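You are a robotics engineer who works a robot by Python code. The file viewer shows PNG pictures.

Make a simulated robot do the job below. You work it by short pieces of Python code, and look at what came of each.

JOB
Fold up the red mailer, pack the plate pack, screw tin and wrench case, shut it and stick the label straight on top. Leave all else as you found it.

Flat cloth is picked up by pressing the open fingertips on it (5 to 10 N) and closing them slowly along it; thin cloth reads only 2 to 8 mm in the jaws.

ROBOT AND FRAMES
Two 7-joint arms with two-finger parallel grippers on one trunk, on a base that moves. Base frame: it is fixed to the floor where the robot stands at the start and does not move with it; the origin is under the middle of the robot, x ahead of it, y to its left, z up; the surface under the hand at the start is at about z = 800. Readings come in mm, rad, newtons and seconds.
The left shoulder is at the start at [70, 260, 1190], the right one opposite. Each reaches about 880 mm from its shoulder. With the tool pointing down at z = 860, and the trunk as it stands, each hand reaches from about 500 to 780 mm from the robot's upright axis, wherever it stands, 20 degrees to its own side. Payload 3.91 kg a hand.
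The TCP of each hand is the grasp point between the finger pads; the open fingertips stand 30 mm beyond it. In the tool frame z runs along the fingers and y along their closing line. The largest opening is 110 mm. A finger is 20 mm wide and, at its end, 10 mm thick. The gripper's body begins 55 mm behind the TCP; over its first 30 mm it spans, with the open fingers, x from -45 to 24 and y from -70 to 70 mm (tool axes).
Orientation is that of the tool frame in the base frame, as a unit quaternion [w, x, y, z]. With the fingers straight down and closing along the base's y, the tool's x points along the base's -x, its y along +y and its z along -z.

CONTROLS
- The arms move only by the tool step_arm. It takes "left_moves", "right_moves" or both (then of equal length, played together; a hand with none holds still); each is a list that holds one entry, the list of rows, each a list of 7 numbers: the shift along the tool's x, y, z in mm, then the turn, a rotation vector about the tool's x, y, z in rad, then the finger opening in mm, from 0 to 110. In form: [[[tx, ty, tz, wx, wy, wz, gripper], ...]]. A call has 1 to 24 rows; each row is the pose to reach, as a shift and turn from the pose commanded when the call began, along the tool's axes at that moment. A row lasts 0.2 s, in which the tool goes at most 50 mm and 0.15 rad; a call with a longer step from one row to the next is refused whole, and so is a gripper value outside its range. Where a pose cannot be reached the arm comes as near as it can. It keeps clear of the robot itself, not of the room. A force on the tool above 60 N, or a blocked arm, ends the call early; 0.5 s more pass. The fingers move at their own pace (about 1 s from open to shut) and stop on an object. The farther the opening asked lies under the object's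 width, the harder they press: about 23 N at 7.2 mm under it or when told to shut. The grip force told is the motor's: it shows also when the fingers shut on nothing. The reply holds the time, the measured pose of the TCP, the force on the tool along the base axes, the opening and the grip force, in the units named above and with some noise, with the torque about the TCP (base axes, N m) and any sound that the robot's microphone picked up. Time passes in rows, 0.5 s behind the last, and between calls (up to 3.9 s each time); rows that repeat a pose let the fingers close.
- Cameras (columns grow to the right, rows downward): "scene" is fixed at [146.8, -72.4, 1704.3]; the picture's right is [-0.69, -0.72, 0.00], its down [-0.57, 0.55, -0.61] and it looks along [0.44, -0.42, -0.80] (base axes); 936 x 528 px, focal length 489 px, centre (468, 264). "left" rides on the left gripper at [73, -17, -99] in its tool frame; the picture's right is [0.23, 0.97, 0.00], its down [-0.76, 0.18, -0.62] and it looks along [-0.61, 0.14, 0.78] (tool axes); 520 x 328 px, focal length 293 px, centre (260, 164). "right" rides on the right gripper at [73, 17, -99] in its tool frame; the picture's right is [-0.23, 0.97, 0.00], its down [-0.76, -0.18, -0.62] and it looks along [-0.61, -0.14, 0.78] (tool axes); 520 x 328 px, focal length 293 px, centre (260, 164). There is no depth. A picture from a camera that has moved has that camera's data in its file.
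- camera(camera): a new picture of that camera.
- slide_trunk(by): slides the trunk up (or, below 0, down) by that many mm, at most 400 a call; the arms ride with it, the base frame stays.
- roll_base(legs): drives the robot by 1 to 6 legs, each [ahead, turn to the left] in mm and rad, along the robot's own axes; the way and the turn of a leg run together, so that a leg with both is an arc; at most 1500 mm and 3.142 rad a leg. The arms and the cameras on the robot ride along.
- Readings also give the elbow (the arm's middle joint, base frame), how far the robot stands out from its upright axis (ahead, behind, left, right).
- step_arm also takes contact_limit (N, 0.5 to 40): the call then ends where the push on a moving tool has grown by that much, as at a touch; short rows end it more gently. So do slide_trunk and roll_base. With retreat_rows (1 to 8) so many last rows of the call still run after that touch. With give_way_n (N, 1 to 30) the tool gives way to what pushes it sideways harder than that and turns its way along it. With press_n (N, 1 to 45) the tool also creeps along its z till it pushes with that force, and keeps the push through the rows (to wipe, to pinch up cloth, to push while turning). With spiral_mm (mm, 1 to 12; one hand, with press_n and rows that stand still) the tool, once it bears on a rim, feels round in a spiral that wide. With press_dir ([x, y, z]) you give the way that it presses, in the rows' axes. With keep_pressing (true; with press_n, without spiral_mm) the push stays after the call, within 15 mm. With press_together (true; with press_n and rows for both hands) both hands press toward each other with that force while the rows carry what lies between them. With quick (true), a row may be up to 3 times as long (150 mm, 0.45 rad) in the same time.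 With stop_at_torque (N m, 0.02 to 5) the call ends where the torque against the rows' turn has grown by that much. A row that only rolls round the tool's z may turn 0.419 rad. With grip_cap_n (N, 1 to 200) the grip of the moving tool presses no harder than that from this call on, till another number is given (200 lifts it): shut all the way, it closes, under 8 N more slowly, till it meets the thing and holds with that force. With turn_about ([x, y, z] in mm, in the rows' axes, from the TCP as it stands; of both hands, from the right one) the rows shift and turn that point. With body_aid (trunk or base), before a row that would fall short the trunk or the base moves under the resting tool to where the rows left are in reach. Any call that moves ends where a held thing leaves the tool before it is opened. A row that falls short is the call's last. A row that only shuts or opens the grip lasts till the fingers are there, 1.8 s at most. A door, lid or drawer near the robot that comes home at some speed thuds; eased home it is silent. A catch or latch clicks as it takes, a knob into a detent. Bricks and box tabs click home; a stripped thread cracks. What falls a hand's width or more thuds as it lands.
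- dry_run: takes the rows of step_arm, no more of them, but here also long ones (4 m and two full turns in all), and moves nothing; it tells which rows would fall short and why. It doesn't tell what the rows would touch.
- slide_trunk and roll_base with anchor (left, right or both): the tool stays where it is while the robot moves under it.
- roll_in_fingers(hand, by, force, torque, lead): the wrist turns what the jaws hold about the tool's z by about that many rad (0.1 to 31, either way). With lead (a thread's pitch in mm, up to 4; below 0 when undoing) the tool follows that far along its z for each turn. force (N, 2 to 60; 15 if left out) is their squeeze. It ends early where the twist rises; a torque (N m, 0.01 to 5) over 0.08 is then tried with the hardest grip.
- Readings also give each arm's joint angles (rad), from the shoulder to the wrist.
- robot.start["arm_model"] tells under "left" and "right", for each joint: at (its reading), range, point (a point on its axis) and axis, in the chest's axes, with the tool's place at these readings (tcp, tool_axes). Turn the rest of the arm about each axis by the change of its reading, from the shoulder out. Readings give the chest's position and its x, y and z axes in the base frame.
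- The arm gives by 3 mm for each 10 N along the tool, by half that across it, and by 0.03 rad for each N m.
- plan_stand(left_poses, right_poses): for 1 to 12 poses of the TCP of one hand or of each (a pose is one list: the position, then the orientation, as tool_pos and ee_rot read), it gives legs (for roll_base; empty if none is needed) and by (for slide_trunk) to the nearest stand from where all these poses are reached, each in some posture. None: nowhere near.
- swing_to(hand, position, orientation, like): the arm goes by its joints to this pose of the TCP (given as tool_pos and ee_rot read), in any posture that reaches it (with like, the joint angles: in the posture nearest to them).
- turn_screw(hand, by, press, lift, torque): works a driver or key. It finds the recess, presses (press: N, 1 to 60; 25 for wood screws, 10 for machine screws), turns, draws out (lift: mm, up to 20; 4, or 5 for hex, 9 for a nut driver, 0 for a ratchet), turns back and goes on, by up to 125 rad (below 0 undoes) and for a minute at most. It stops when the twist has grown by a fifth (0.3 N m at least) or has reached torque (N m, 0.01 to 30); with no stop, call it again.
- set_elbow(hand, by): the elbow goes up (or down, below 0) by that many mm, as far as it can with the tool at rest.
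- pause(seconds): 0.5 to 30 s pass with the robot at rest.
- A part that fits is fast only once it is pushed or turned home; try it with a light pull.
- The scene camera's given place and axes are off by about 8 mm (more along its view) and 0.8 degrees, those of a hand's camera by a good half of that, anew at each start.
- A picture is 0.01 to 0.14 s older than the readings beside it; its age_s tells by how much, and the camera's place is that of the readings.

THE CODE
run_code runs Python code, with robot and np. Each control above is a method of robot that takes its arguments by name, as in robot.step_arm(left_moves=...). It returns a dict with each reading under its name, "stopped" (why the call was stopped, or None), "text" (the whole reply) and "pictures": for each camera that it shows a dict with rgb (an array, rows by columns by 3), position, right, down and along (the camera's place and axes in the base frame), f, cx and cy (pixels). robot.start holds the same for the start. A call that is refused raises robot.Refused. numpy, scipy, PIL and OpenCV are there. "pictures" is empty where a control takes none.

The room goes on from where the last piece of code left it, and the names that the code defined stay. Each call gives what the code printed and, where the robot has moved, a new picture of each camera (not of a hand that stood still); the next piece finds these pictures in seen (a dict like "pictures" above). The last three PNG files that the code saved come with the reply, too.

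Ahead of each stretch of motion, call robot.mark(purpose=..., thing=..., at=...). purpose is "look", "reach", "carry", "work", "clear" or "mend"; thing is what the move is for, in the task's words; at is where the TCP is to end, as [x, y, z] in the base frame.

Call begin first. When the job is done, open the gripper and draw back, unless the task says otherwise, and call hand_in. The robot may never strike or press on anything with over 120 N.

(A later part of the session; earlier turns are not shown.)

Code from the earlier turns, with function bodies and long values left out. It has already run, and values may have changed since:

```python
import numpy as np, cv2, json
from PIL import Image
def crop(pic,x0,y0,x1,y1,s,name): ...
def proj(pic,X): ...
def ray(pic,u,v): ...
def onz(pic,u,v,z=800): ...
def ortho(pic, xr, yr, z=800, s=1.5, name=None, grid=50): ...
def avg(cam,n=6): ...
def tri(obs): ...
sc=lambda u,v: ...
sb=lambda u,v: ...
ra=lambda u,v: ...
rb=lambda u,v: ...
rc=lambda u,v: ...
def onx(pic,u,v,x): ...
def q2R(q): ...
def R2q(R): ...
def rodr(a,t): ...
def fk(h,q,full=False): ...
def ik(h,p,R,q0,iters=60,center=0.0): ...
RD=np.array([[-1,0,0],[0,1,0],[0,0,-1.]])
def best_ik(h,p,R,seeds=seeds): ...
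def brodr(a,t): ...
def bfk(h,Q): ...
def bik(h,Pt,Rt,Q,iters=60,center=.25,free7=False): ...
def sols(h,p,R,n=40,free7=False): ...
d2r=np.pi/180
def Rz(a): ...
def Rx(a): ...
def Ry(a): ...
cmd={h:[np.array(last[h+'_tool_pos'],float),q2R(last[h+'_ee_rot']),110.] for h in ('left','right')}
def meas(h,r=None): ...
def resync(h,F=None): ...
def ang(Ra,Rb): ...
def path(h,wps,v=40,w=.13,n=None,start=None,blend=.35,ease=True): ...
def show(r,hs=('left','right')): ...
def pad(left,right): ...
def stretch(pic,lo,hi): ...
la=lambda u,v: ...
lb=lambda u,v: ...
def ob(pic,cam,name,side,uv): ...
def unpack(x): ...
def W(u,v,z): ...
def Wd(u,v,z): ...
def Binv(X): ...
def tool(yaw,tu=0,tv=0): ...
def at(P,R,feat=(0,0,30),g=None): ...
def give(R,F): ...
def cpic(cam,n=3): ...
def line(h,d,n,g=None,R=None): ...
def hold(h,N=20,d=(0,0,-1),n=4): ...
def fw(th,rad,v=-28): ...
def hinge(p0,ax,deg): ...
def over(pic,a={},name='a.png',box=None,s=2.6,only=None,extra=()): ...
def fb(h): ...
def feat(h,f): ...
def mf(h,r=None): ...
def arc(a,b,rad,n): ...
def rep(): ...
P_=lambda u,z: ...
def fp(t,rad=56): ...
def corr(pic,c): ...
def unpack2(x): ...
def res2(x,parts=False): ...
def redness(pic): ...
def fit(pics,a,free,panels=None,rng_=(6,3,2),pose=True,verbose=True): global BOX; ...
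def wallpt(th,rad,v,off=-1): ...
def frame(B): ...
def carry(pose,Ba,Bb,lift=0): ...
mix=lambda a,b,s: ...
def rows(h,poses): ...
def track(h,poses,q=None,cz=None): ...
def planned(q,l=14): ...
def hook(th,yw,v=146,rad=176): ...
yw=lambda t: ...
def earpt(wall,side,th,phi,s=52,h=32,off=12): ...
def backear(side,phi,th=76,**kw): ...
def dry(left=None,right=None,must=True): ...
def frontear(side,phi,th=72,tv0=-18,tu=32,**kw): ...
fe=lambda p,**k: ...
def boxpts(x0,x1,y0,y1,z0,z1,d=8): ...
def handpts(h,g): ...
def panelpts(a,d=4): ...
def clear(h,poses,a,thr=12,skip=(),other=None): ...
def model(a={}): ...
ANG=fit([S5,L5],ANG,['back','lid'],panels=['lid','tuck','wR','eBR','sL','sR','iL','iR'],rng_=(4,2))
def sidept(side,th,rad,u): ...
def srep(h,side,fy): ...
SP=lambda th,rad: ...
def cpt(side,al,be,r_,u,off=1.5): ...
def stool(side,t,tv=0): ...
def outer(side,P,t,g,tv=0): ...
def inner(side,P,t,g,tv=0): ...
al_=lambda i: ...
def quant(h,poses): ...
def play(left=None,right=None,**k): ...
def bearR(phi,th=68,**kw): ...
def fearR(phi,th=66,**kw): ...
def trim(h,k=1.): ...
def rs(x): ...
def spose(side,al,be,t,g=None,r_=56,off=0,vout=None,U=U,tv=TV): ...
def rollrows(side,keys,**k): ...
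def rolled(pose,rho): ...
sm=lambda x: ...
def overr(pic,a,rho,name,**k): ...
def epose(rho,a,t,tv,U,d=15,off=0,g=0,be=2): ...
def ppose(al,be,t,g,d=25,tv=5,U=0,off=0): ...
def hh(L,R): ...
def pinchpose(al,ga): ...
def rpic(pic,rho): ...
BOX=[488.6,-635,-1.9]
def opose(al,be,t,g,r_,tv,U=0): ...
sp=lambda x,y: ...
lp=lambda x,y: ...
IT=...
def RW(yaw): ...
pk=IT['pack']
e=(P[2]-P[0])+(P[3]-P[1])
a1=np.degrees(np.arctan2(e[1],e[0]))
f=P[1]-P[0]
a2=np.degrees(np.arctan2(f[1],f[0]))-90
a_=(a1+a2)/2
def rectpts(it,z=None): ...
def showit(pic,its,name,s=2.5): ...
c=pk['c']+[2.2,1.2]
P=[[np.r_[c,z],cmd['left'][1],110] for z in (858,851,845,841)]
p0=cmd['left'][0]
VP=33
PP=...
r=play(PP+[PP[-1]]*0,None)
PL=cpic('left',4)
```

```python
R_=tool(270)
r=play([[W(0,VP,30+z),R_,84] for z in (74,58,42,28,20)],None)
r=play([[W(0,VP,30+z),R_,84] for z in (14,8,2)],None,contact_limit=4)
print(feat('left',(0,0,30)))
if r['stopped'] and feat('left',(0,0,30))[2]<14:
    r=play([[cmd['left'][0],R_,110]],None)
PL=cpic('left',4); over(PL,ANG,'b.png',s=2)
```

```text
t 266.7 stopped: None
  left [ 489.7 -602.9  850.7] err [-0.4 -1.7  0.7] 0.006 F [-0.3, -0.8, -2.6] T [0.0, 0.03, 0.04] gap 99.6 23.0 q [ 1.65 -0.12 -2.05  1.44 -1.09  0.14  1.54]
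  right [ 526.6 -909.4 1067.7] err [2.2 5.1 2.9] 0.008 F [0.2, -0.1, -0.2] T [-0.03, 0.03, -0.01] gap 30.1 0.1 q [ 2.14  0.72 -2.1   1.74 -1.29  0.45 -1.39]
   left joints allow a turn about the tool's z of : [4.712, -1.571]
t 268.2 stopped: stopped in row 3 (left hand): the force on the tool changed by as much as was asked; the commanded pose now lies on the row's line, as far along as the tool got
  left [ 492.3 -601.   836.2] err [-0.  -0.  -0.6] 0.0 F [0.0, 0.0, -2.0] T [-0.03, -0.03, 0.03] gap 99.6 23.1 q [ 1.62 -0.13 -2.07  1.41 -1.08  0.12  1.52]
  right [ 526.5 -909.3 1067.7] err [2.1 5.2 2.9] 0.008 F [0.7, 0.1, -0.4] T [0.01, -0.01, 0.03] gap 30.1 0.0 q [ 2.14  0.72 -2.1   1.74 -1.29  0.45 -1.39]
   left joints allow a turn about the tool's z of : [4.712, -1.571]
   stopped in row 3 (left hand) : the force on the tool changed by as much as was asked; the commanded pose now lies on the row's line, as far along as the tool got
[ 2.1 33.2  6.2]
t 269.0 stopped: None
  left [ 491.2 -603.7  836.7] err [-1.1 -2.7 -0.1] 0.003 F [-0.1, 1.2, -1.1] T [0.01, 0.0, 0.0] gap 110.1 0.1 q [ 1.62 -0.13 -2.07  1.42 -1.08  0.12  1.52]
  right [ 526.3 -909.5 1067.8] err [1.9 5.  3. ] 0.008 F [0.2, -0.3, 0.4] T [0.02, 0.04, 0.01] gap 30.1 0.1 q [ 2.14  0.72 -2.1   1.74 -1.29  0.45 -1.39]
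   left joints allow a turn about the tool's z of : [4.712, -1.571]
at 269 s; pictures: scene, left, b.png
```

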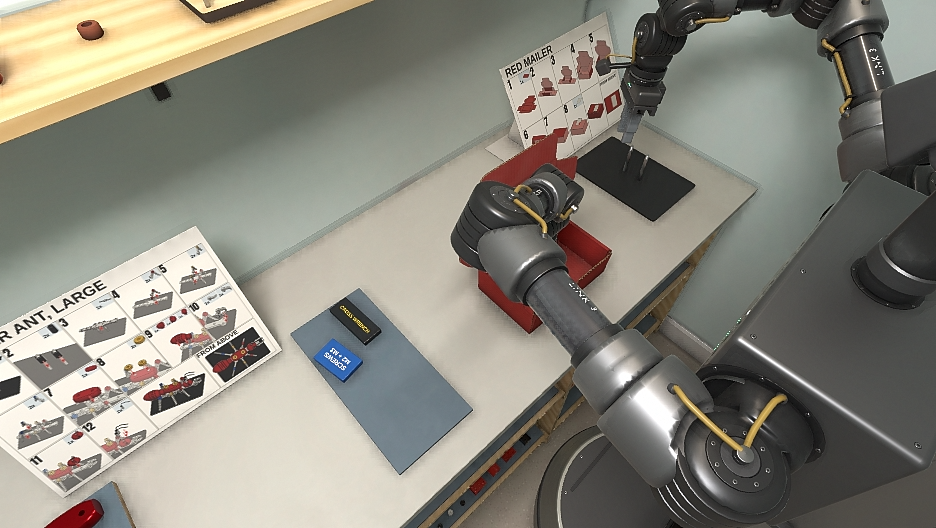

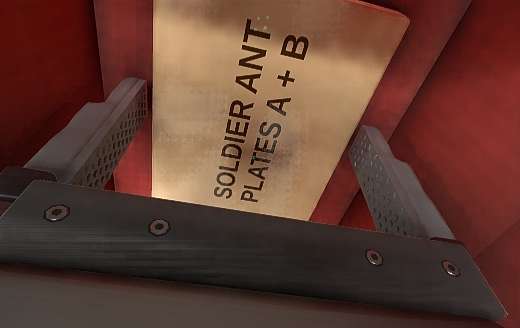

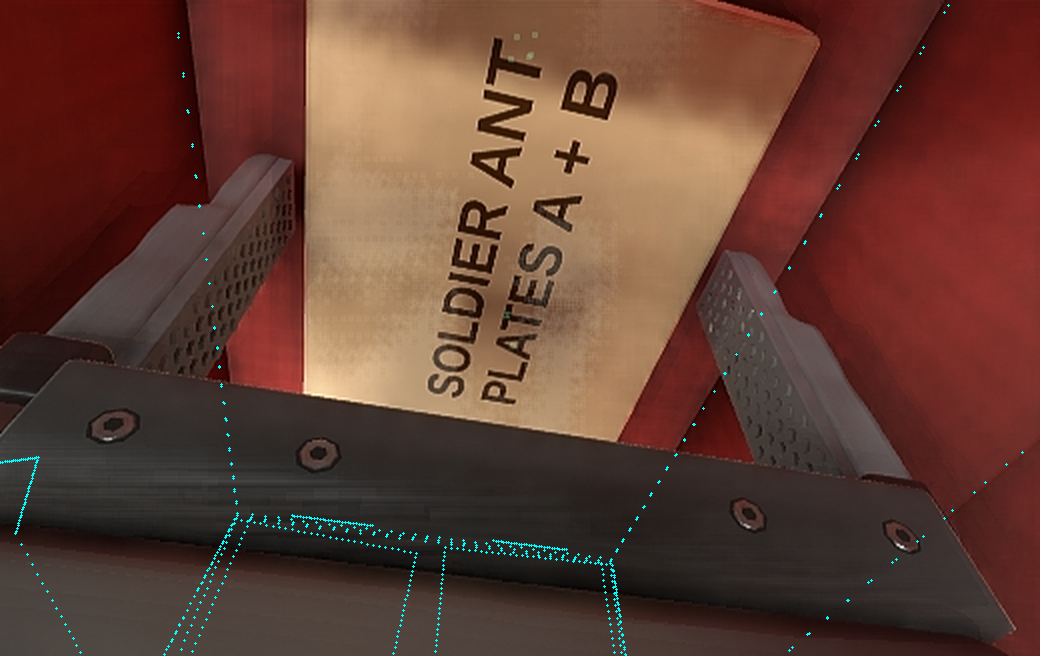

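```python
tn=IT['tin']; tn.update(c=np.array([633,-181.8]),top=823,l=83.7,w=53); cs=IT['case']; cs.update(c=np.array([685,-258.8]),top=822,l=118.5,w=43)
pk.update(c=W(1,32,0)[:2],a=BOX[2]-90,top=818)
p0=cmd['left'][0]
PP=path('left',[(p0+[-1,0,80],None,108),(W(-8,110,140),tool(272),106),(np.array([545,-340,935]),RW(277),104),(np.r_[tn['c']-[8,12],895],RW(270+tn['a']),104),(np.r_[tn['c'],872],None,104)],v=44,w=.13)
clear('left',PP,ANG,thr=14,skip=[('f','base'),('f','table')]); dry(PP,None)
robot.mark(purpose='reach',thing='screw tin',at=list(map(float,np.r_[tn['c'],841])))
r=play(PP,None)
PL=cpic('left',4); showit(PL,[tn,cs],'b.png'); PS=cpic('scene',4); over(PS,ANG,'a.png',box=(440,110,660,360),s=4)
```

```text
clear: {('f+', 'back'): (7.5, 0), ('f+', 'lid'): (5.9, 0), ('f-', 'front'): (13.6, 0), ('f+', 'wL'): (0.9, 5), ('body', 'wL'): (3.8, 6)}
DRY every row is in reach
t 272.4 stopped: None
  left [ 632.2 -182.8  872.8] err [-0.8 -1.   0.8] 0.005 F [-0.3, -0.4, 0.8] T [0.03, 0.01, 0.0] gap 103.9 0.2 q [ 1.67  0.49 -2.23  0.97 -1.09  0.41  0.71]
  right [ 526.6 -909.4 1067.8] err [2.2 5.1 3. ] 0.008 F [1.0, -0.7, -0.3] T [0.01, 0.02, 0.01] gap 30.1 0.2 q [ 2.15  0.72 -2.1   1.74 -1.29  0.45 -1.39]
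   left joints allow a turn about the tool's z of : [3.84, -2.618]
at 272 s; pictures: scene, left, b.png, a.png
```

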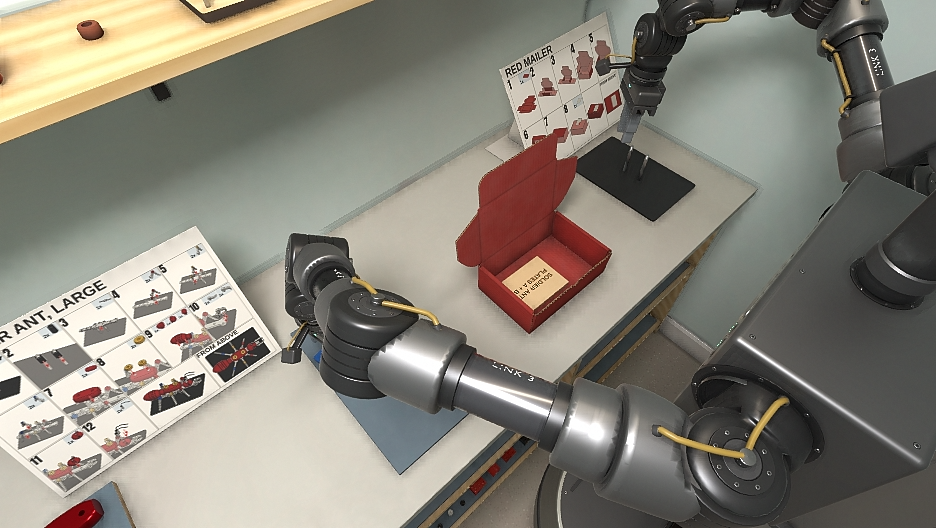

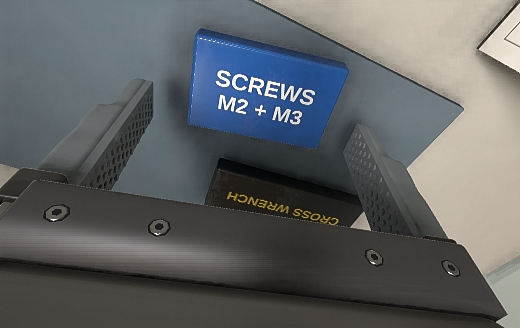

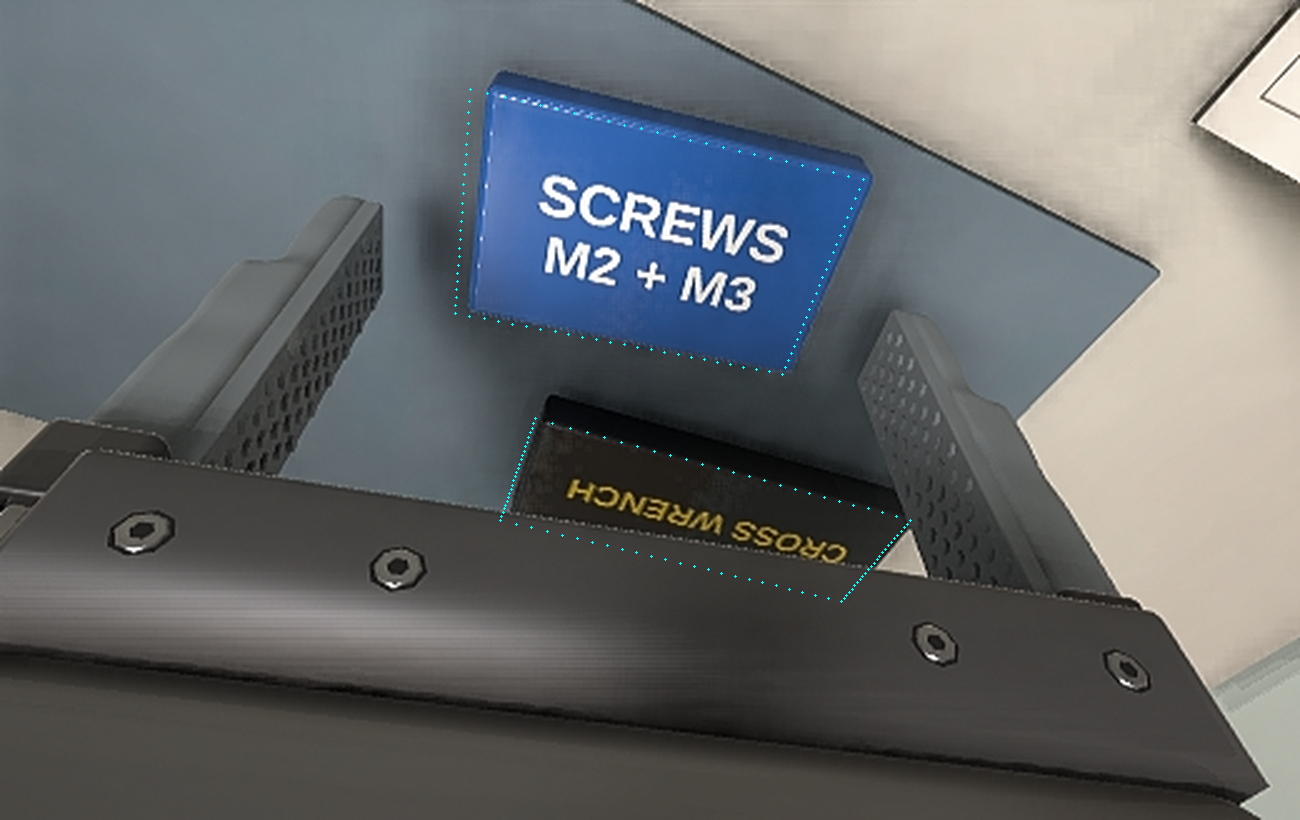

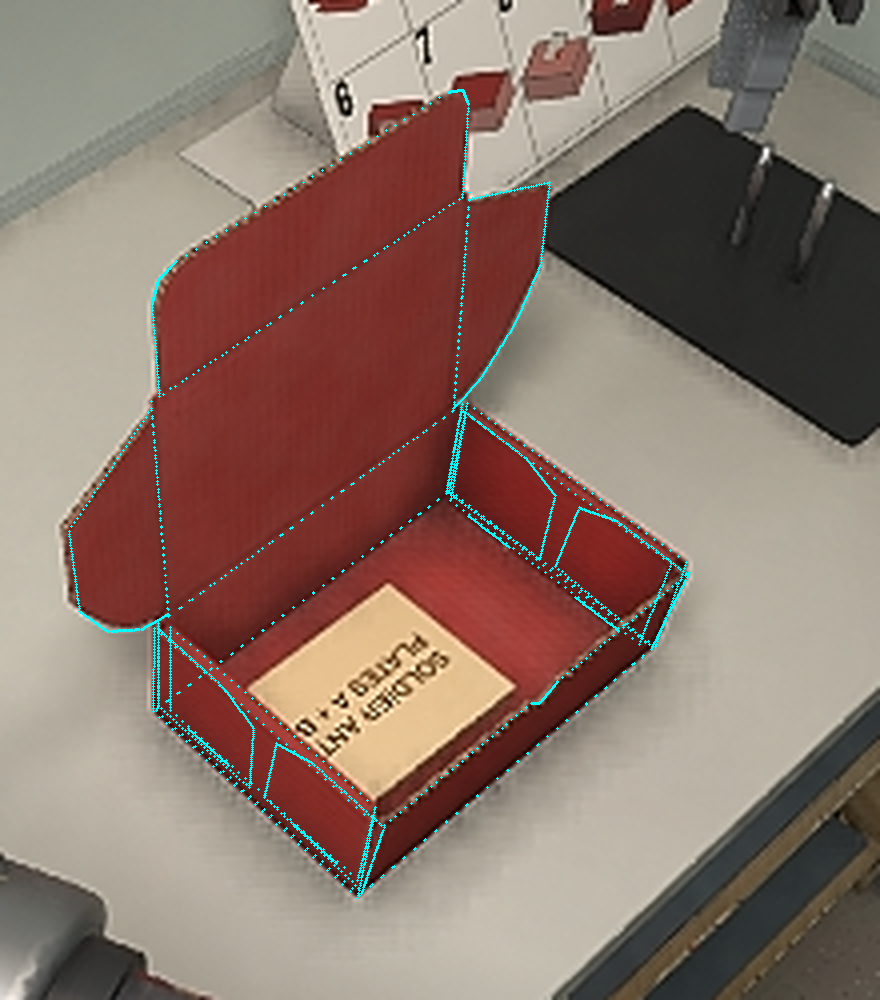

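```python
A3=fit([PS],ANG,['wL'],panels=['back','lid','tuck','wL','wR','front','sL','sR'],rng_=(3,2,1.5),pose=True); ANG.update({k:float(v) for k,v in A3.items()})
_clear=clear
def clear(h,poses,a,thr=12,skip=(),other=None,need=None):
    import io,contextlib
    b=io.StringIO()
    with contextlib.redirect_stdout(b): _clear(h,poses,a,thr,skip,other)
    s=b.getvalue(); print(s.strip()); w=eval(s.split('clear:')[1])
    if need and w and min(v[0] for v in w.values())<need: raise RuntimeError('too close')
    return w
c=tn['c']+[3,1.2]; R_=cmd['left'][1]
r=play([[np.r_[c,z],R_,g] for z,g in ((866,104),(857,100),(848,100),(841,100))],None,contact_limit=5)
if not r['stopped']:
    r=play([[cmd['left'][0],R_,68]],None)
```

```text
fit [ 489.2 -634.1   -1.9] {'front': 85.8, 'back': 89.0, 'lid': -5.1, 'wL': np.float64(7.5), 'eBL': 90.0, 'eFL': 90.0, 'sL': 90.0, 'iL': 180.0, 'eBR': 90.0, 'eFR': 90.0, 'tuck': -0.3, 'sR': 90.0, 'iR': 180.0} n [234] med 0.23
t 274.1 stopped: None
  left [ 633.8 -182.7  840.6] err [-2.2 -2.1 -0.4] 0.005 F [-1.7, 0.7, 0.6] T [-0.03, -0.03, 0.02] gap 99.9 0.0 q [ 1.6   0.47 -2.24  0.9  -1.04  0.41  0.7 ]
  right [ 526.5 -909.1 1067.8] err [2.1 5.4 3. ] 0.008 F [0.9, 0.4, 0.4] T [0.02, 0.0, 0.0] gap 30.1 0.0 q [ 2.15  0.72 -2.1   1.74 -1.29  0.45 -1.39]
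   left joints allow a turn about the tool's z of : [3.84, -2.618]
t 274.9 stopped: None
  left [ 634.6 -182.9  841.3] err [-1.4 -2.3  0.3] 0.005 F [-0.7, 0.5, -0.2] T [-0.02, 0.01, -0.02] gap 84.4 23.1 q [ 1.6   0.47 -2.24  0.9  -1.05  0.4   0.7 ]
  right [ 526.4 -909.2 1067.8] err [2.  5.3 3. ] 0.008 F [-0.4, -0.6, 0.3] T [0.0, 0.03, -0.01] gap 30.1 0.1 q [ 2.15  0.72 -2.1   1.74 -1.29  0.45 -1.39]
   left_mean force : [-0.14, -0.05, 0.17]
   right_mean force : [0.14, -0.14, 0.31]
   left joints allow a turn about the tool's z of : [3.84, -2.618]
at 275 s; pictures: scene, left
```

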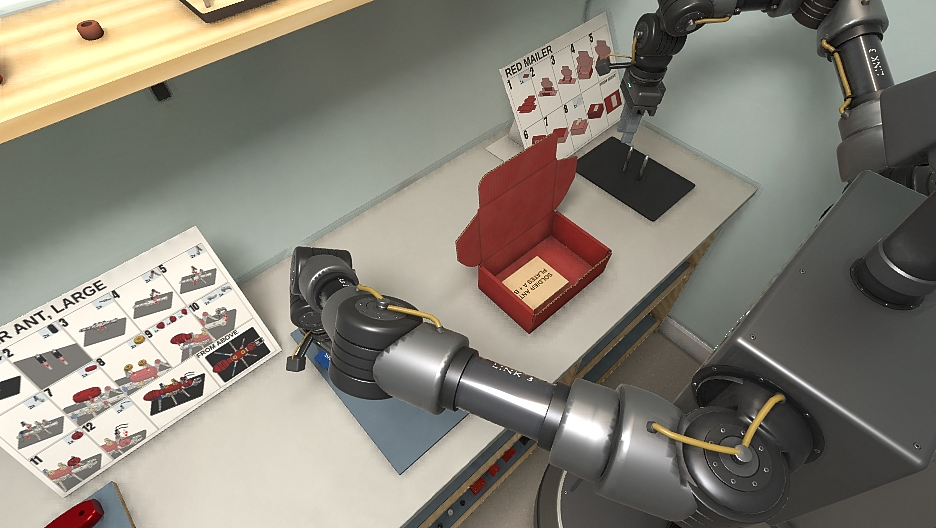

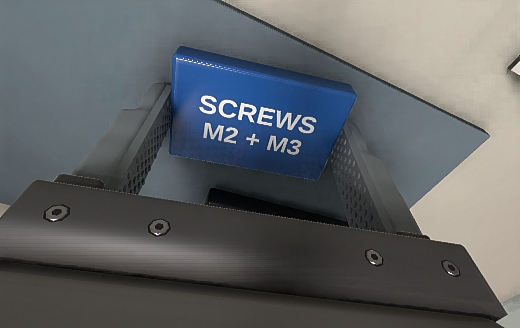

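```python
print([Binv(onz(PS,440+x/4,110+y/4,818)).round(1) for x,y in ((388,583),(517,686),(249,688))])
p0=cmd['left'][0]; VT=-68; R_=tool(270)
PP=path('left',[(p0+[-6,-2,50],None,68),(np.array([520,-310,940]),RW(275),68),(W(-22,190,148),tool(270),68),(W(-12,0,145),R_,68),(W(-1,VT+4,115),R_,68),(W(0,VT,49),R_,68)],v=42,w=.13)
clear('left',PP,ANG,thr=20,skip=[('f','base'),('f','table')],other=('right',[*meas('right'),30]),need=8); dry(PP+[[W(0,VT,33),R_,68]],None)
robot.mark(purpose='carry',thing='screw tin',at=list(map(float,W(0,VT,37))))
r=play(PP,None)
if not r['stopped']:
    r=play([[W(0,VT,30+z),R_,68] for z in (13,8,3)],None,contact_limit=4)
    print(feat('left',(0,0,30)))
    if r['stopped'] and feat('left',(0,0,30))[2]<12: r=play([[cmd['left'][0],R_,96]],None)
PL=cpic('left',4); over(PL,ANG,'b.png',s=2)
```

```text
[array([ 47.7, -32. ,  18. ]), array([-50.9, -32.4,  18. ]), array([47.7, 80.2, 18. ])]
clear: {('body', 'lid'): (17.5, 18)}
DRY every row is in reach
t 279.1 stopped: None
  left [ 484.4 -707.7  847.9] err [-2.5 -5.7 -1.1] 0.006 F [0.1, -0.9, -1.1] T [0.01, -0.01, -0.01] gap 84.4 23.0 q [ 1.59 -0.41 -2.05  1.06 -1.15  0.24  1.47]
  right [ 526.7 -909.1 1067.8] err [2.3 5.4 3. ] 0.008 F [-0.8, -0.9, -0.2] T [0.03, 0.02, 0.0] gap 30.1 0.1 q [ 2.14  0.72 -2.1   1.74 -1.29  0.45 -1.39]
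   left joints allow a turn about the tool's z of : [4.363, -1.745]
t 280.4 stopped: stopped in row 3 (left hand): the force on the tool changed by as much as was asked; the commanded pose now lies on the row's line, as far along as the tool got
  left [ 485.4 -705.8  836.4] err [-0.  -0.1  0.2] 0.0 F [-0.3, -0.4, 0.8] T [0.03, 0.1, 0.04] gap 84.4 22.9 q [ 1.55 -0.41 -2.03  1.03 -1.17  0.2   1.44]
  right [ 526.3 -909.4 1067.8] err [1.9 5.1 3. ] 0.008 F [-0.4, 0.0, 0.2] T [-0.01, 0.04, -0.03] gap 30.1 0.0 q [ 2.15  0.72 -2.1   1.74 -1.29  0.45 -1.39]
   left joints allow a turn about the tool's z of : [4.363, -1.745]
   stopped in row 3 (left hand) : the force on the tool changed by as much as was asked; the commanded pose now lies on the row's line, as far along as the tool got
[ -1.4 -71.8   6.4]
t 281.0 stopped: None
  left [ 483.9 -703.3  836.4] err [-1.5  2.4  0.2] 0.002 F [-0.3, -0.4, 0.6] T [0.02, -0.01, 0.06] gap 96.3 0.0 q [ 1.55 -0.4  -2.02  1.03 -1.17  0.2   1.44]
  right [ 526.4 -909.3 1067.8] err [2.  5.2 3. ] 0.008 F [-0.8, -0.8, 0.9] T [-0.01, -0.03, 0.01] gap 30.1 0.0 q [ 2.15  0.72 -2.1   1.74 -1.29  0.45 -1.39]
   left joints allow a turn about the tool's z of : [4.363, -1.745]
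at 281 s; pictures: scene, left, b.png
```

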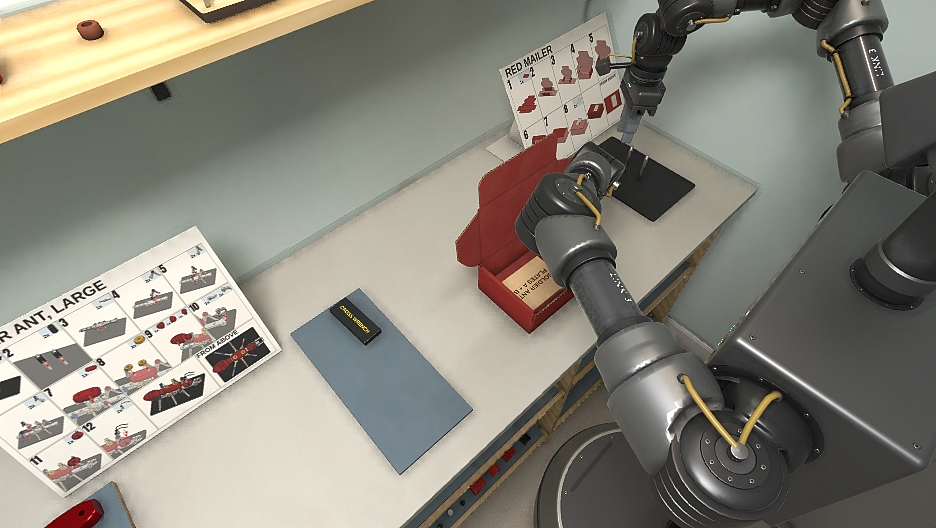

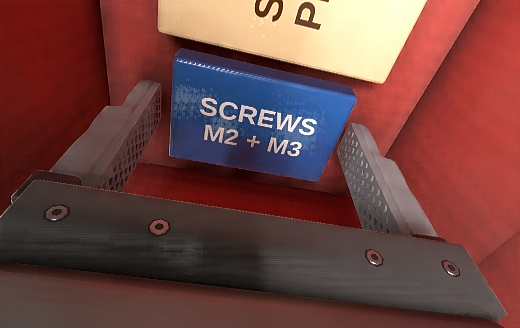

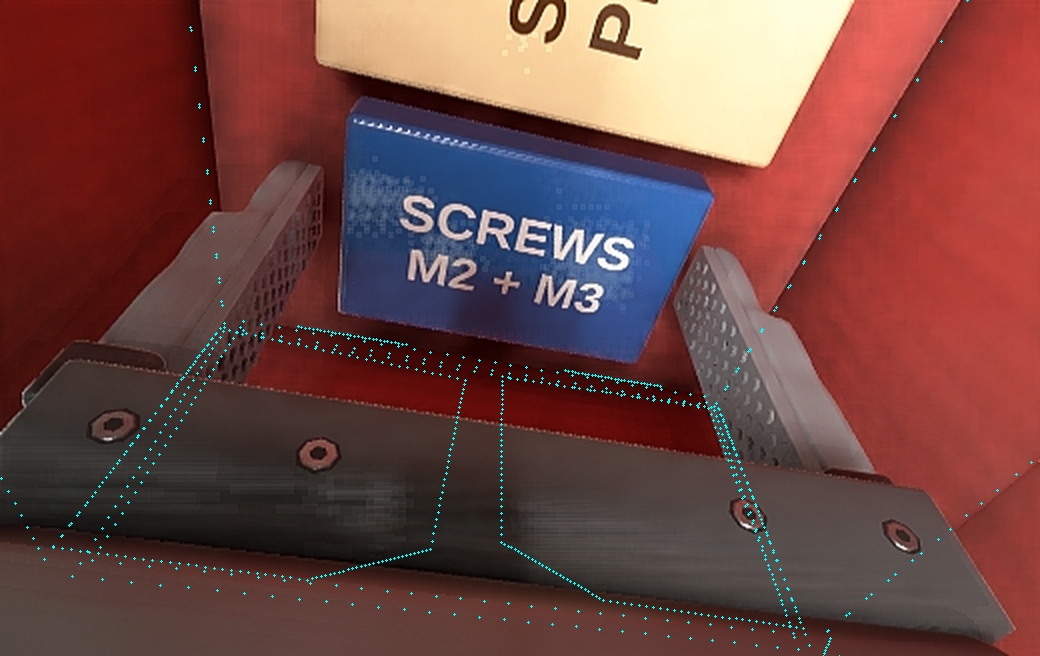

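```python
cs.update(c=np.array([686,-258.5]))
RC=Rz(cs['a'])@Ry(-12)@RD
p0=cmd['left'][0]
PP=path('left',[(p0+[-2,3,85],None,92),(W(-18,60,150),tool(273),85),(W(-16,225,150),tool(300),75),(np.array([600,-300,925]),Rz(-20)@Ry(-7)@RD,66),at(np.r_[cs['c']-[14,3],858],RC,g=64),at(np.r_[cs['c']-[5,0],836],RC,g=64)],v=44,w=.13)
clear('left',PP,ANG,thr=20,skip=[('f','base'),('f','table')],need=6); dry(PP+[list(at(np.r_[cs['c'],811],RC,g=64))],None)
robot.mark(purpose='reach',thing='wrench case',at=list(map(float,at(np.r_[cs['c'],811],RC)[0])))
r=play(PP,None)
PL=cpic('left',4); showit(PL,[cs],'b.png')
```

```text
clear: {('body', 'lid'): (19.3, 0), ('f+', 'back'): (18.3, 0), ('f+', 'lid'): (16.7, 0), ('f-', 'front'): (17.0, 0)}
DRY every row is in reach
t 285.7 stopped: None
  left [ 675.2 -259.2  865.3] err [ 0.4 -0.4 -0. ] 0.005 F [0.4, 0.0, 0.2] T [0.0, -0.01, -0.04] gap 64.0 0.0 q [ 1.58  0.46 -1.98  1.04 -1.06  0.08  2.25]
  right [ 526.7 -909.3 1067.4] err [2.3 5.2 2.6] 0.008 F [0.1, 0.9, -0.1] T [0.0, -0.03, -0.01] gap 30.1 0.1 q [ 2.14  0.72 -2.1   1.74 -1.29  0.44 -1.39]
   left joints allow a turn about the tool's z of : [5.585, -0.873]
at 286 s; pictures: scene, left, b.png
```

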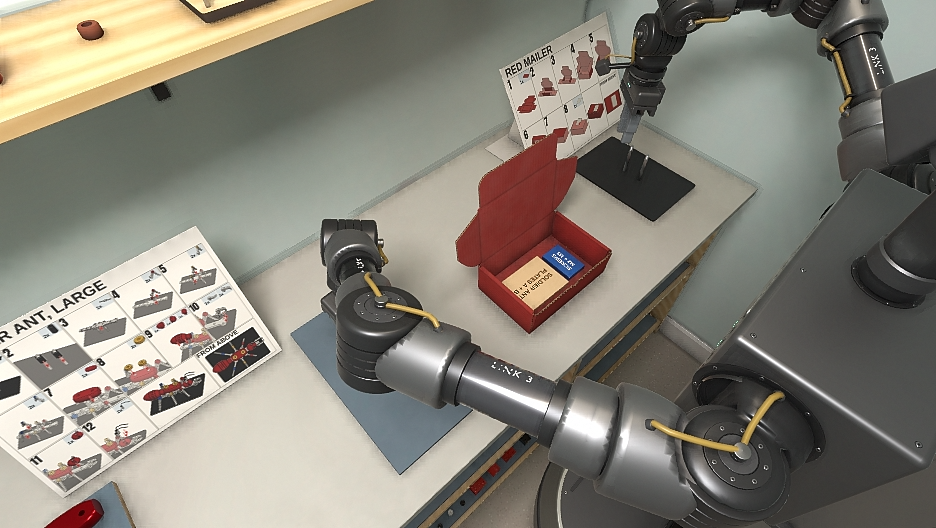

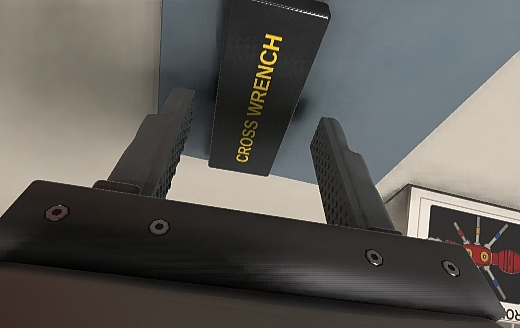

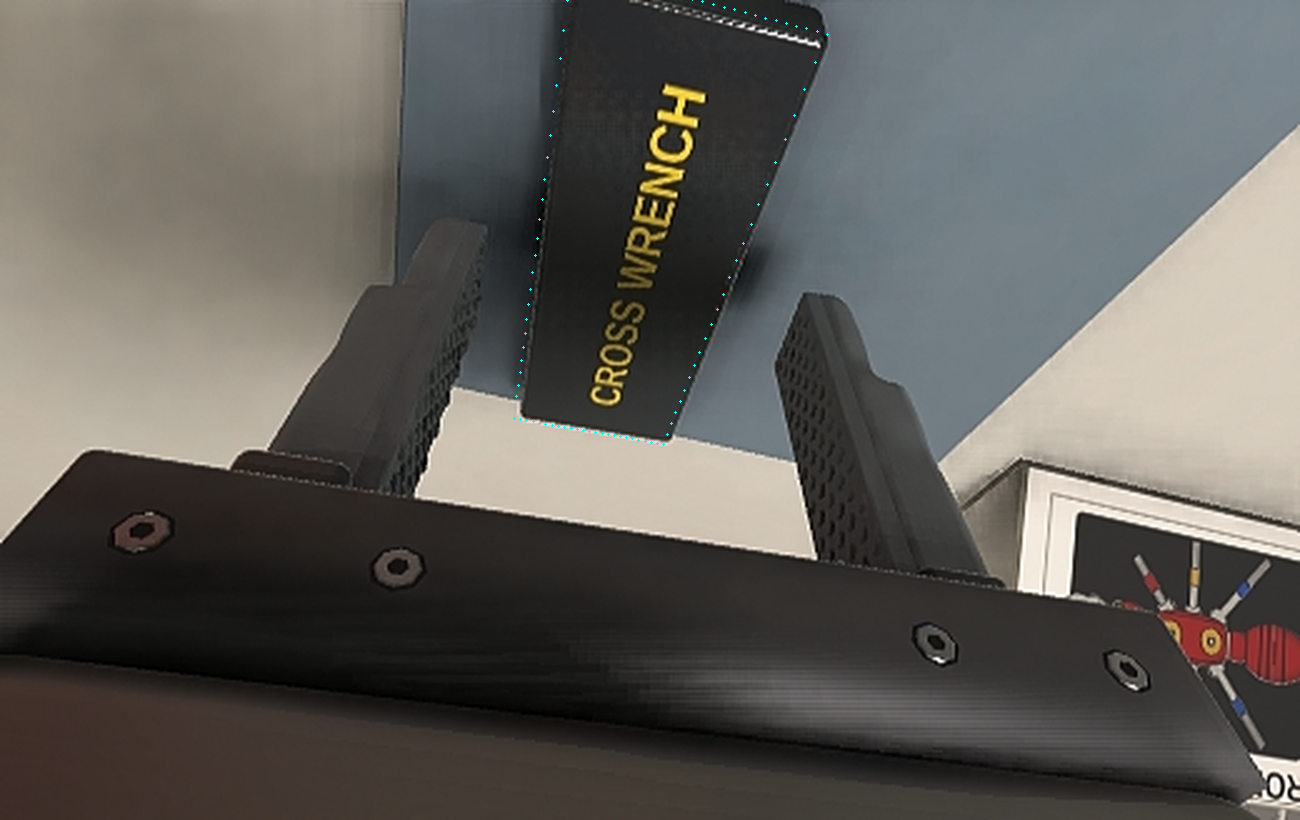

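```python
c=cs['c']+[1,1]
r=play([list(at(np.r_[c-[dx,0],z],RC,g=g)) for dx,z,g in ((3.5,828,64),(1.5,819,60),(0,812,60))],None,contact_limit=5)
assert not r['stopped']
r=play([[cmd['left'][0],RC,28]],None)
assert 39<r['left_finger_gap']<47
RB_=Rz(BOX[2]+270)@Ry(-12)@RD; VC=20
p0=cmd['left'][0]
PP=path('left',[(p0+[-14,-2,50],None,28),(np.array([560,-320,935]),Rz(-30)@Ry(-12)@RD,28),(W(-20,215,152),Rz(-70)@Ry(-12)@RD,28),(W(-10,60,150),RB_,28),at(W(0,VC,85),RB_,g=28),at(W(0,VC,35),RB_,g=28)],v=42,w=.13)
clear('left',PP,ANG,thr=20,skip=[('f','base'),('f','table')],need=6)
low=min((Binv(p[0]+p[1]@[0,0,30])[2]) for p in PP if 50<Binv(p[0]+p[1]@[0,0,30])[1]<200); print('lowest over wall',low); assert low>95
dry(PP,None)
robot.mark(purpose='carry',thing='wrench case',at=list(map(float,at(W(0,VC,22),RB_)[0])))
r=play(PP,None)
if not r['stopped']:
    r=play([list(at(W(0,VC,z),RB_,g=28)) for z in (29,23,17)],None,contact_limit=4)
    print(feat('left',(0,0,30)))
    if r['stopped'] and feat('left',(0,0,30))[2]<28: r=play([[cmd['left'][0],RB_,58]],None)
PL=cpic('left',4); over(PL,ANG,'b.png',s=2)
```

```text
t 287.1 stopped: None
  left [ 682.3 -256.8  844. ] err [1.5 1.  2.7] 0.004 F [-0.6, 0.9, 0.1] T [0.0, 0.03, -0.03] gap 60.4 0.0 q [ 1.58  0.42 -2.06  0.99 -0.99  0.13  2.26]
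  right [ 526.7 -909.2 1067.5] err [2.3 5.3 2.7] 0.008 F [0.0, 0.1, -0.2] T [0.01, 0.01, -0.04] gap 30.1 0.1 q [ 2.16  0.72 -2.1   1.74 -1.3   0.46 -1.4 ]
   left joints allow a turn about the tool's z of : [5.585, -1.222]
t 287.9 stopped: None
  left [ 682.3 -257.3  843.7] err [1.5 0.5 2.4] 0.005 F [-0.2, -0.3, 0.9] T [0.02, -0.04, 0.01] gap 44.1 23.2 q [ 1.58  0.42 -2.06  0.99 -0.99  0.13  2.26]
  right [ 526.5 -909.2 1067.4] err [2.1 5.3 2.6] 0.008 F [0.1, -0.2, 0.3] T [-0.03, 0.01, 0.0] gap 30.1 0.1 q [ 2.16  0.72 -2.1   1.74 -1.3   0.46 -1.4 ]
   left_mean force : [0.02, 0.21, 0.2]
   right_mean force : [-0.1, 0.18, -0.04]
   left joints allow a turn about the tool's z of : [5.585, -1.047]
clear: {('body', 'lid'): (18.5, 19)}
lowest over wall 114.8965532585255
DRY every row is in reach
t 292.3 stopped: None
  left [ 488.5 -605.2  863.7] err [-1.6  2.7 -0.6] 0.003 F [-0.8, 0.1, -0.1] T [0.02, -0.01, -0.03] gap 44.1 23.0 q [ 1.65  0.04 -1.99  1.59 -0.94  0.08  1.52]
  right [ 526.8 -909.  1067.5] err [2.4 5.5 2.7] 0.008 F [-0.5, 0.6, 0.1] T [-0.04, 0.0, 0.0] gap 30.1 0.1 q [ 2.16  0.72 -2.1   1.74 -1.3   0.46 -1.4 ]
   left joints allow a turn about the tool's z of : [4.712, -1.571]
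t 293.6 stopped: stopped in row 3 (left hand): the force on the tool changed by as much as was asked; the commanded pose now lies on the row's line, as far along as the tool got
  left [ 489.7 -605.2  851.1] err [-0.  0.  0.] 0.0 F [-0.3, 0.3, 0.1] T [0.05, -0.02, -0.05] gap 44.1 22.7 q [ 1.62  0.03 -2.    1.57 -0.94  0.06  1.51]
  right [ 526.4 -909.4 1067.3] err [2.  5.1 2.5] 0.008 F [0.4, 0.0, -0.3] T [0.01, 0.0, -0.03] gap 30.1 0.1 q [ 2.15  0.72 -2.1   1.74 -1.3   0.46 -1.4 ]
   left joints allow a turn about the tool's z of : [4.712, -1.745]
   stopped in row 3 (left hand) : the force on the tool changed by as much as was asked; the commanded pose now lies on the row's line, as far along as the tool got
[-0.3 22.6 21.8]
t 294.3 stopped: None
  left [ 489.8 -605.6  850.9] err [ 0.1 -0.4 -0.2] 0.008 F [0.2, 0.1, 0.5] T [0.01, -0.03, 0.0] gap 58.2 0.0 q [ 1.62  0.02 -2.    1.56 -0.94  0.08  1.5 ]
  right [ 526.5 -909.5 1067.4] err [2.1 5.  2.6] 0.008 F [0.3, 1.1, -0.2] T [0.03, 0.02, 0.01] gap 30.1 0.0 q [ 2.16  0.72 -2.1   1.74 -1.3   0.46 -1.4 ]
   left joints allow a turn about the tool's z of : [4.712, -1.745]
at 294 s; pictures: scene, left, b.png
```

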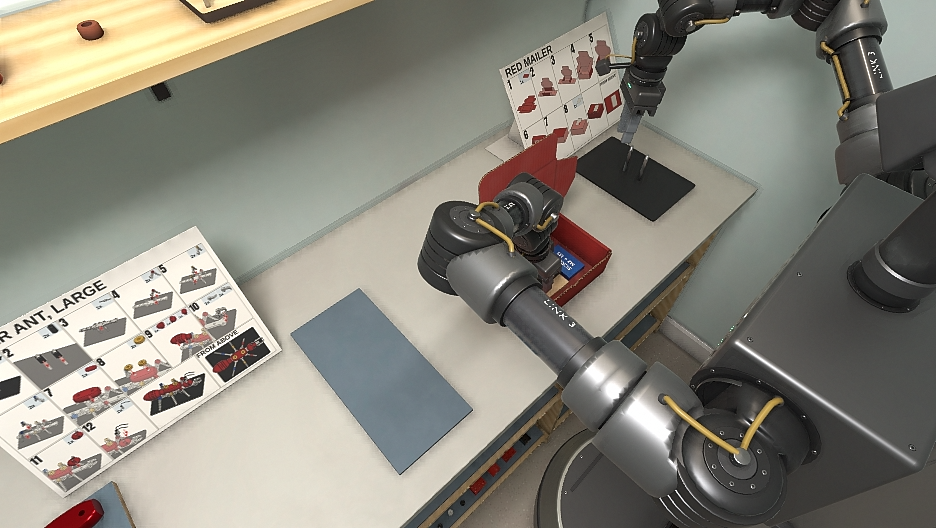

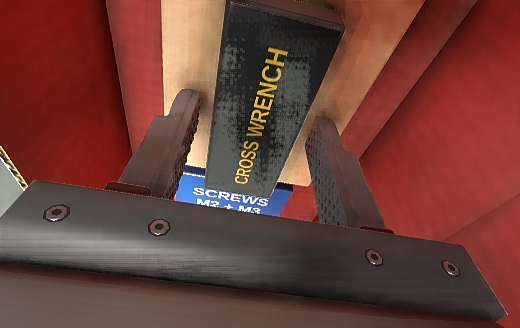

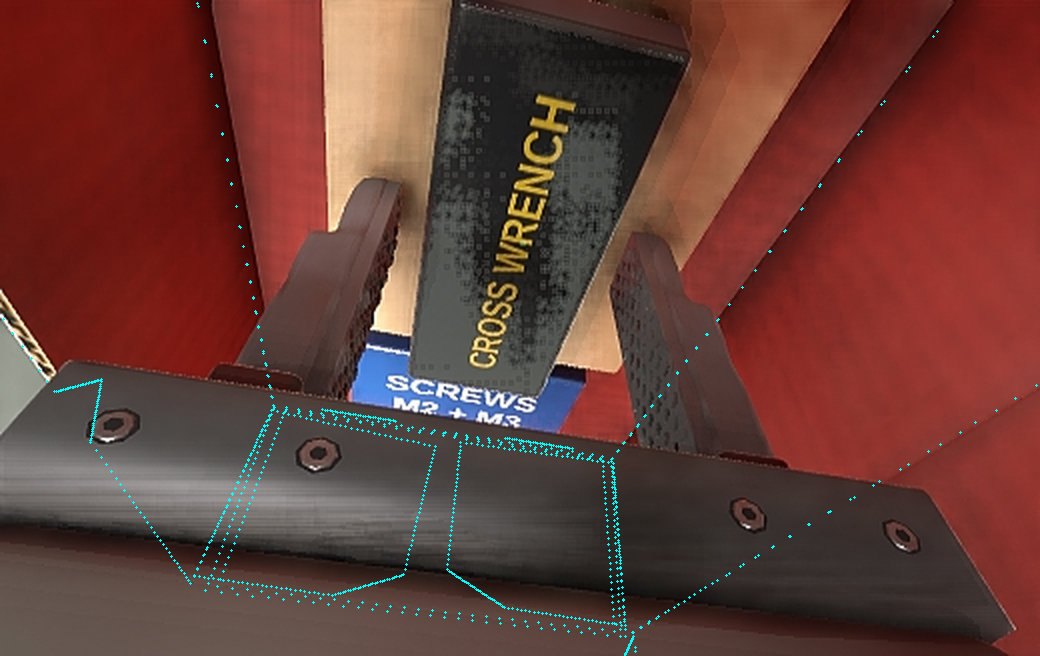

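```python
def lidframe(lam):
    o=np.array([79.5+78*np.cos(ANG['back']*d2r),0,79.7]); return o,np.array([-np.cos(lam*d2r),0,np.sin(lam*d2r)]),np.array([-np.sin(lam*d2r),0,-np.cos(lam*d2r)])
def wpose(side,lam,w,g,l_=104,d=52,dl=4,back=0,var=-1,off=0):
    o,el,en=lidframe(lam); ed=side*np.array([0,1.,0])*np.cos(w*d2r)+en*np.sin(w*d2r)
    z=-(el*np.cos(dl*d2r)+ed*np.sin(dl*d2r)); x=var*(ed*np.cos(dl*d2r)-el*np.sin(dl*d2r)); y=np.cross(z,x)
    eo=side*np.array([0,1.,0])*np.sin(w*d2r)-en*np.cos(w*d2r)
    P=o+l_*el+side*np.array([0,112.5,0])+d*ed-back*z+off*eo
    return list(at(W(*P),Rz(BOX[2])@np.c_[x,y,z],g=g))
def lidang(lam,wl,wr,tk=0): return dict(ANG,lid=180-ANG['back']-lam,wL=wl,wR=wr,tuck=tk)
KW=[(96,0)]+[(96-8*(i+1)/14,100*(i+1)/14) for i in range(14)]+[(l,100) for l in (82,76,70,64,58,53,48)]
for h,side,vars_ in (('left',1,(-1,1)),('right',-1,(-1,))):
  for var in vars_:
    for cz in (None,1300,1400):
        PW=[wpose(side,l,w,0,var=var) for l,w in KW]
        p,R=meas(h); mid=[]
        if h=='left' and var==-1: mid=[(W(-40,170,230),tool(180),30)]
        A_=path(h,[(p+[0,0,100],R,30)]+mid+[wpose(side,96,0,30,back=60,var=var)],start=[p,R,30])
        tr=track(h,A_+PW,cz=cz); n=len(A_)
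        print(h,var,cz,[round(x[1],2) for x in tr[n::3]],tr[-1][0].round(2),'elbow',tr[-1][2][3].round(0),'min y',round(min(x[2][3][1] for x in tr)),'wrist',tr[-1][2][5].round(0))
PWL=[wpose(1,l,w,0) for l,w in KW]; PWR=[wpose(-1,l,w,0) for l,w in KW]
clear('left',PWL,lambda i:lidang(KW[i][0],KW[i][1],KW[i][1]),thr=20,skip=[('f','wL')]); hh(PWL,PWR)
```

```text
left -1 None [np.float64(0.3), np.float64(0.38), np.float64(0.37), np.float64(0.37), np.float64(0.37), np.float64(0.39), np.float64(0.34), np.float64(0.01)] [ 2.   -0.39 -2.31  2.31 -1.35 -0.67  1.32] elbow [ 382. -488. 1324.] min y -488 wrist [ 308. -527. 1076.]
left -1 1300 [np.float64(0.32), np.float64(0.4), np.float64(0.38), np.float64(0.36), np.float64(0.36), np.float64(0.37), np.float64(0.29), np.float64(0.01)] [ 1.66 -0.39 -2.46  2.1  -1.46 -0.85  1.31] elbow [ 405. -487. 1307.] min y -487 wrist [ 308. -527. 1076.]
left -1 1400 [np.float64(0.33), np.float64(0.42), np.float64(0.38), np.float64(0.36), np.float64(0.34), np.float64(0.35), np.float64(0.29), np.float64(0.01)] [ 1.32 -0.22 -2.4   1.8  -1.46 -1.09  0.98] elbow [ 409. -427. 1287.] min y -427 wrist [ 308. -527. 1076.]
left 1 None [np.float64(0.35), np.float64(0.35), np.float64(0.36), np.float64(0.35), np.float64(0.0), np.float64(-1.0), np.float64(-1.0), np.float64(-1.0)] [ 1.04  0.39 -1.31  2.16 -1.47 -1.24  3.  ] elbow [ 375. -207. 1024.] min y -340 wrist [ 358. -460. 1013.]
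left 1 1300 [np.float64(0.39), np.float64(0.37), np.float64(0.36), np.float64(0.35), np.float64(0.03), np.float64(-1.0), np.float64(-1.0), np.float64(0.19)] [ 0.3   0.07 -0.66  2.11 -1.22 -1.82  1.98] elbow [ 197. -318.  946.] min y -356 wrist [ 308. -527. 1076.]
left 1 1400 [np.float64(0.41), np.float64(0.38), np.float64(0.36), np.float64(0.34), np.float64(0.16), np.float64(-1.0), np.float64(-1.0), np.float64(0.26)] [ 0.82  0.27 -1.58  1.85 -1.02 -1.56  2.74] elbow [ 332. -255. 1144.] min y -381 wrist [ 308. -527. 1076.]
right -1 None [np.float64(0.31), np.float64(0.35), np.float64(0.35), np.float64(0.35), np.float64(0.36), np.float64(0.38), np.float64(0.15), np.float64(0.0)] [ 2.   -0.39 -2.57  2.51 -1.36 -0.83  1.62] elbow [ 389. -686. 1318.] min y -1071 wrist [ 302. -728. 1076.]
right -1 1300 [np.float64(0.34), np.float64(0.38), np.float64(0.37), np.float64(0.36), np.float64(0.36), np.float64(0.37), np.float64(0.27), np.float64(-1.0)] [ 1.67 -0.23 -2.57  2.26 -1.47 -0.95  1.42] elbow [ 431. -742. 1309.] min y -1081 wrist [ 316. -726. 1083.]
right -1 1400 [np.float64(0.37), np.float64(0.42), np.float64(0.4), np.float64(0.37), np.float64(0.36), np.float64(0.37), np.float64(0.29), np.float64(-1.0)] [ 1.36 -0.11 -2.57  1.95 -1.47 -1.15  1.2 ] elbow [ 426. -784. 1295.] min y -1080 wrist [ 308. -730. 1076.]
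clear: {('cam', 'tuck'): (10.4, 0)}
hand to hand [135, 136, 138, 141, 146, 152, 159, 167, 151, 136, 122, 109, 98, 85, 65, 65, 65, 65, 65, 65, 65, 65]
at 294 s; pictures: none, as the robot has not moved
```

```python
def shift(P,du,dz=0): return [P[0]+Wd(du,0,dz),P[1],P[2]]
SL=lambda l:75*sm((84-l)/37)
KL=[(l,100) for l in (84,79,73,67,61,56,51,47)]
KW=[(96,0)]+[(96-8*(i+1)/14,100*(i+1)/14) for i in range(14)]+KL
for h,side in (('left',1),('right',-1)):
    PW=[shift(wpose(side,l,w,0),SL(l)) for l,w in KW]; p,R=meas(h)
    mid=[(W(-40,170,230),tool(180),30)] if h=='left' else []
    A_=path(h,[(p+[0,0,100],R,30)]+mid+[wpose(side,96,0,30,back=60)],start=[p,R,30]); tr=track(h,A_+PW); n=len(A_)
    print(h,[float(round(x[1],2)) for x in tr[n:]],tr[-1][2][3].round(0))
p0=cmd['left'][0]
preL=wpose(1,96,7.5,32,back=48); preR=wpose(-1,96,0,32,back=48)
LP=path('left',[(p0+Wd(-3,12,70),None,56),at(W(-32,70,175),tool(240,-6),g=45),at(W(-22,130,240),tool(180,-3),g=36),at(W(45,165,262),tool(122,-3,3),g=32),wpose(1,96,7.5,32,back=72),preL],v=40,w=.145)
trim('right')
RP_=path('right',[wpose(-1,96,0,32,back=72),preR],n=len(LP)-9)
RP_=[list(cmd['right'])]*9+RP_
print(len(LP)); clear('left',LP,ANG,thr=20,need=6); clear('right',RP_,ANG,thr=20,need=6); hh(LP,RP_); dry(LP,RP_)
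robot.mark(purpose='reach',thing='lid wings of the red mailer',at=list(map(float,wpose(1,96,7.5,0)[0])))
r=play(LP,RP_)
PS=cpic('scene',5); PL=cpic('left',4); PR=cpic('right',4)
over(PS,ANG,'a.png',box=(420,90,680,360),s=4); over(PL,ANG,'b.png',s=2); over(PR,ANG,'c.png',s=2)
```

```text
left [0.3, 0.36, 0.39, 0.38, 0.37, 0.37, 0.37, 0.37, 0.37, 0.37, 0.37, 0.37, 0.37, 0.37, 0.37, 0.39, 0.4, 0.4, 0.39, 0.37, 0.34, 0.29, 0.23] [ 416. -407. 1308.]
right [0.31, 0.35, 0.35, 0.35, 0.34, 0.34, 0.35, 0.35, 0.35, 0.35, 0.36, 0.36, 0.36, 0.36, 0.36, 0.38, 0.38, 0.35, 0.31, 0.29, 0.28, 0.26, 0.19] [ 429. -829. 1313.]
26
clear: {('body', 'lid'): (19.4, 0)}
clear: {}
hand to hand [240, 237, 239, 243, 248, 252, 250, 250, 253, 255, 257, 260, 262, 257, 251, 246, 241, 224, 207, 191, 179, 167, 156, 147, 144, 142]
DRY every row is in reach
t 301.1 stopped: None
  left [ 588.4 -469.  1060.7] err [ 1.2 -1.2 -0.6] 0.006 F [0.3, 0.4, -0.3] T [0.01, -0.01, 0.0] gap 31.9 0.1 q [ 2.1   0.08 -2.27  1.28 -1.05  0.81 -1.84]
  right [ 582.3 -807.  1057.2] err [-1.1  0.2 -3.3] 0.01 F [-0.4, -0.4, 0.6] T [0.03, -0.01, -0.02] gap 30.1 0.0 q [ 2.08  0.34 -2.18  1.39 -1.24  0.67 -2.11]
   left joints allow a turn about the tool's z of : [1.396, -5.061]
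   right joints allow a turn about the tool's z of : [5.061, -1.047]
at 301 s; pictures: scene, right, left, a.png, b.png, c.png
```

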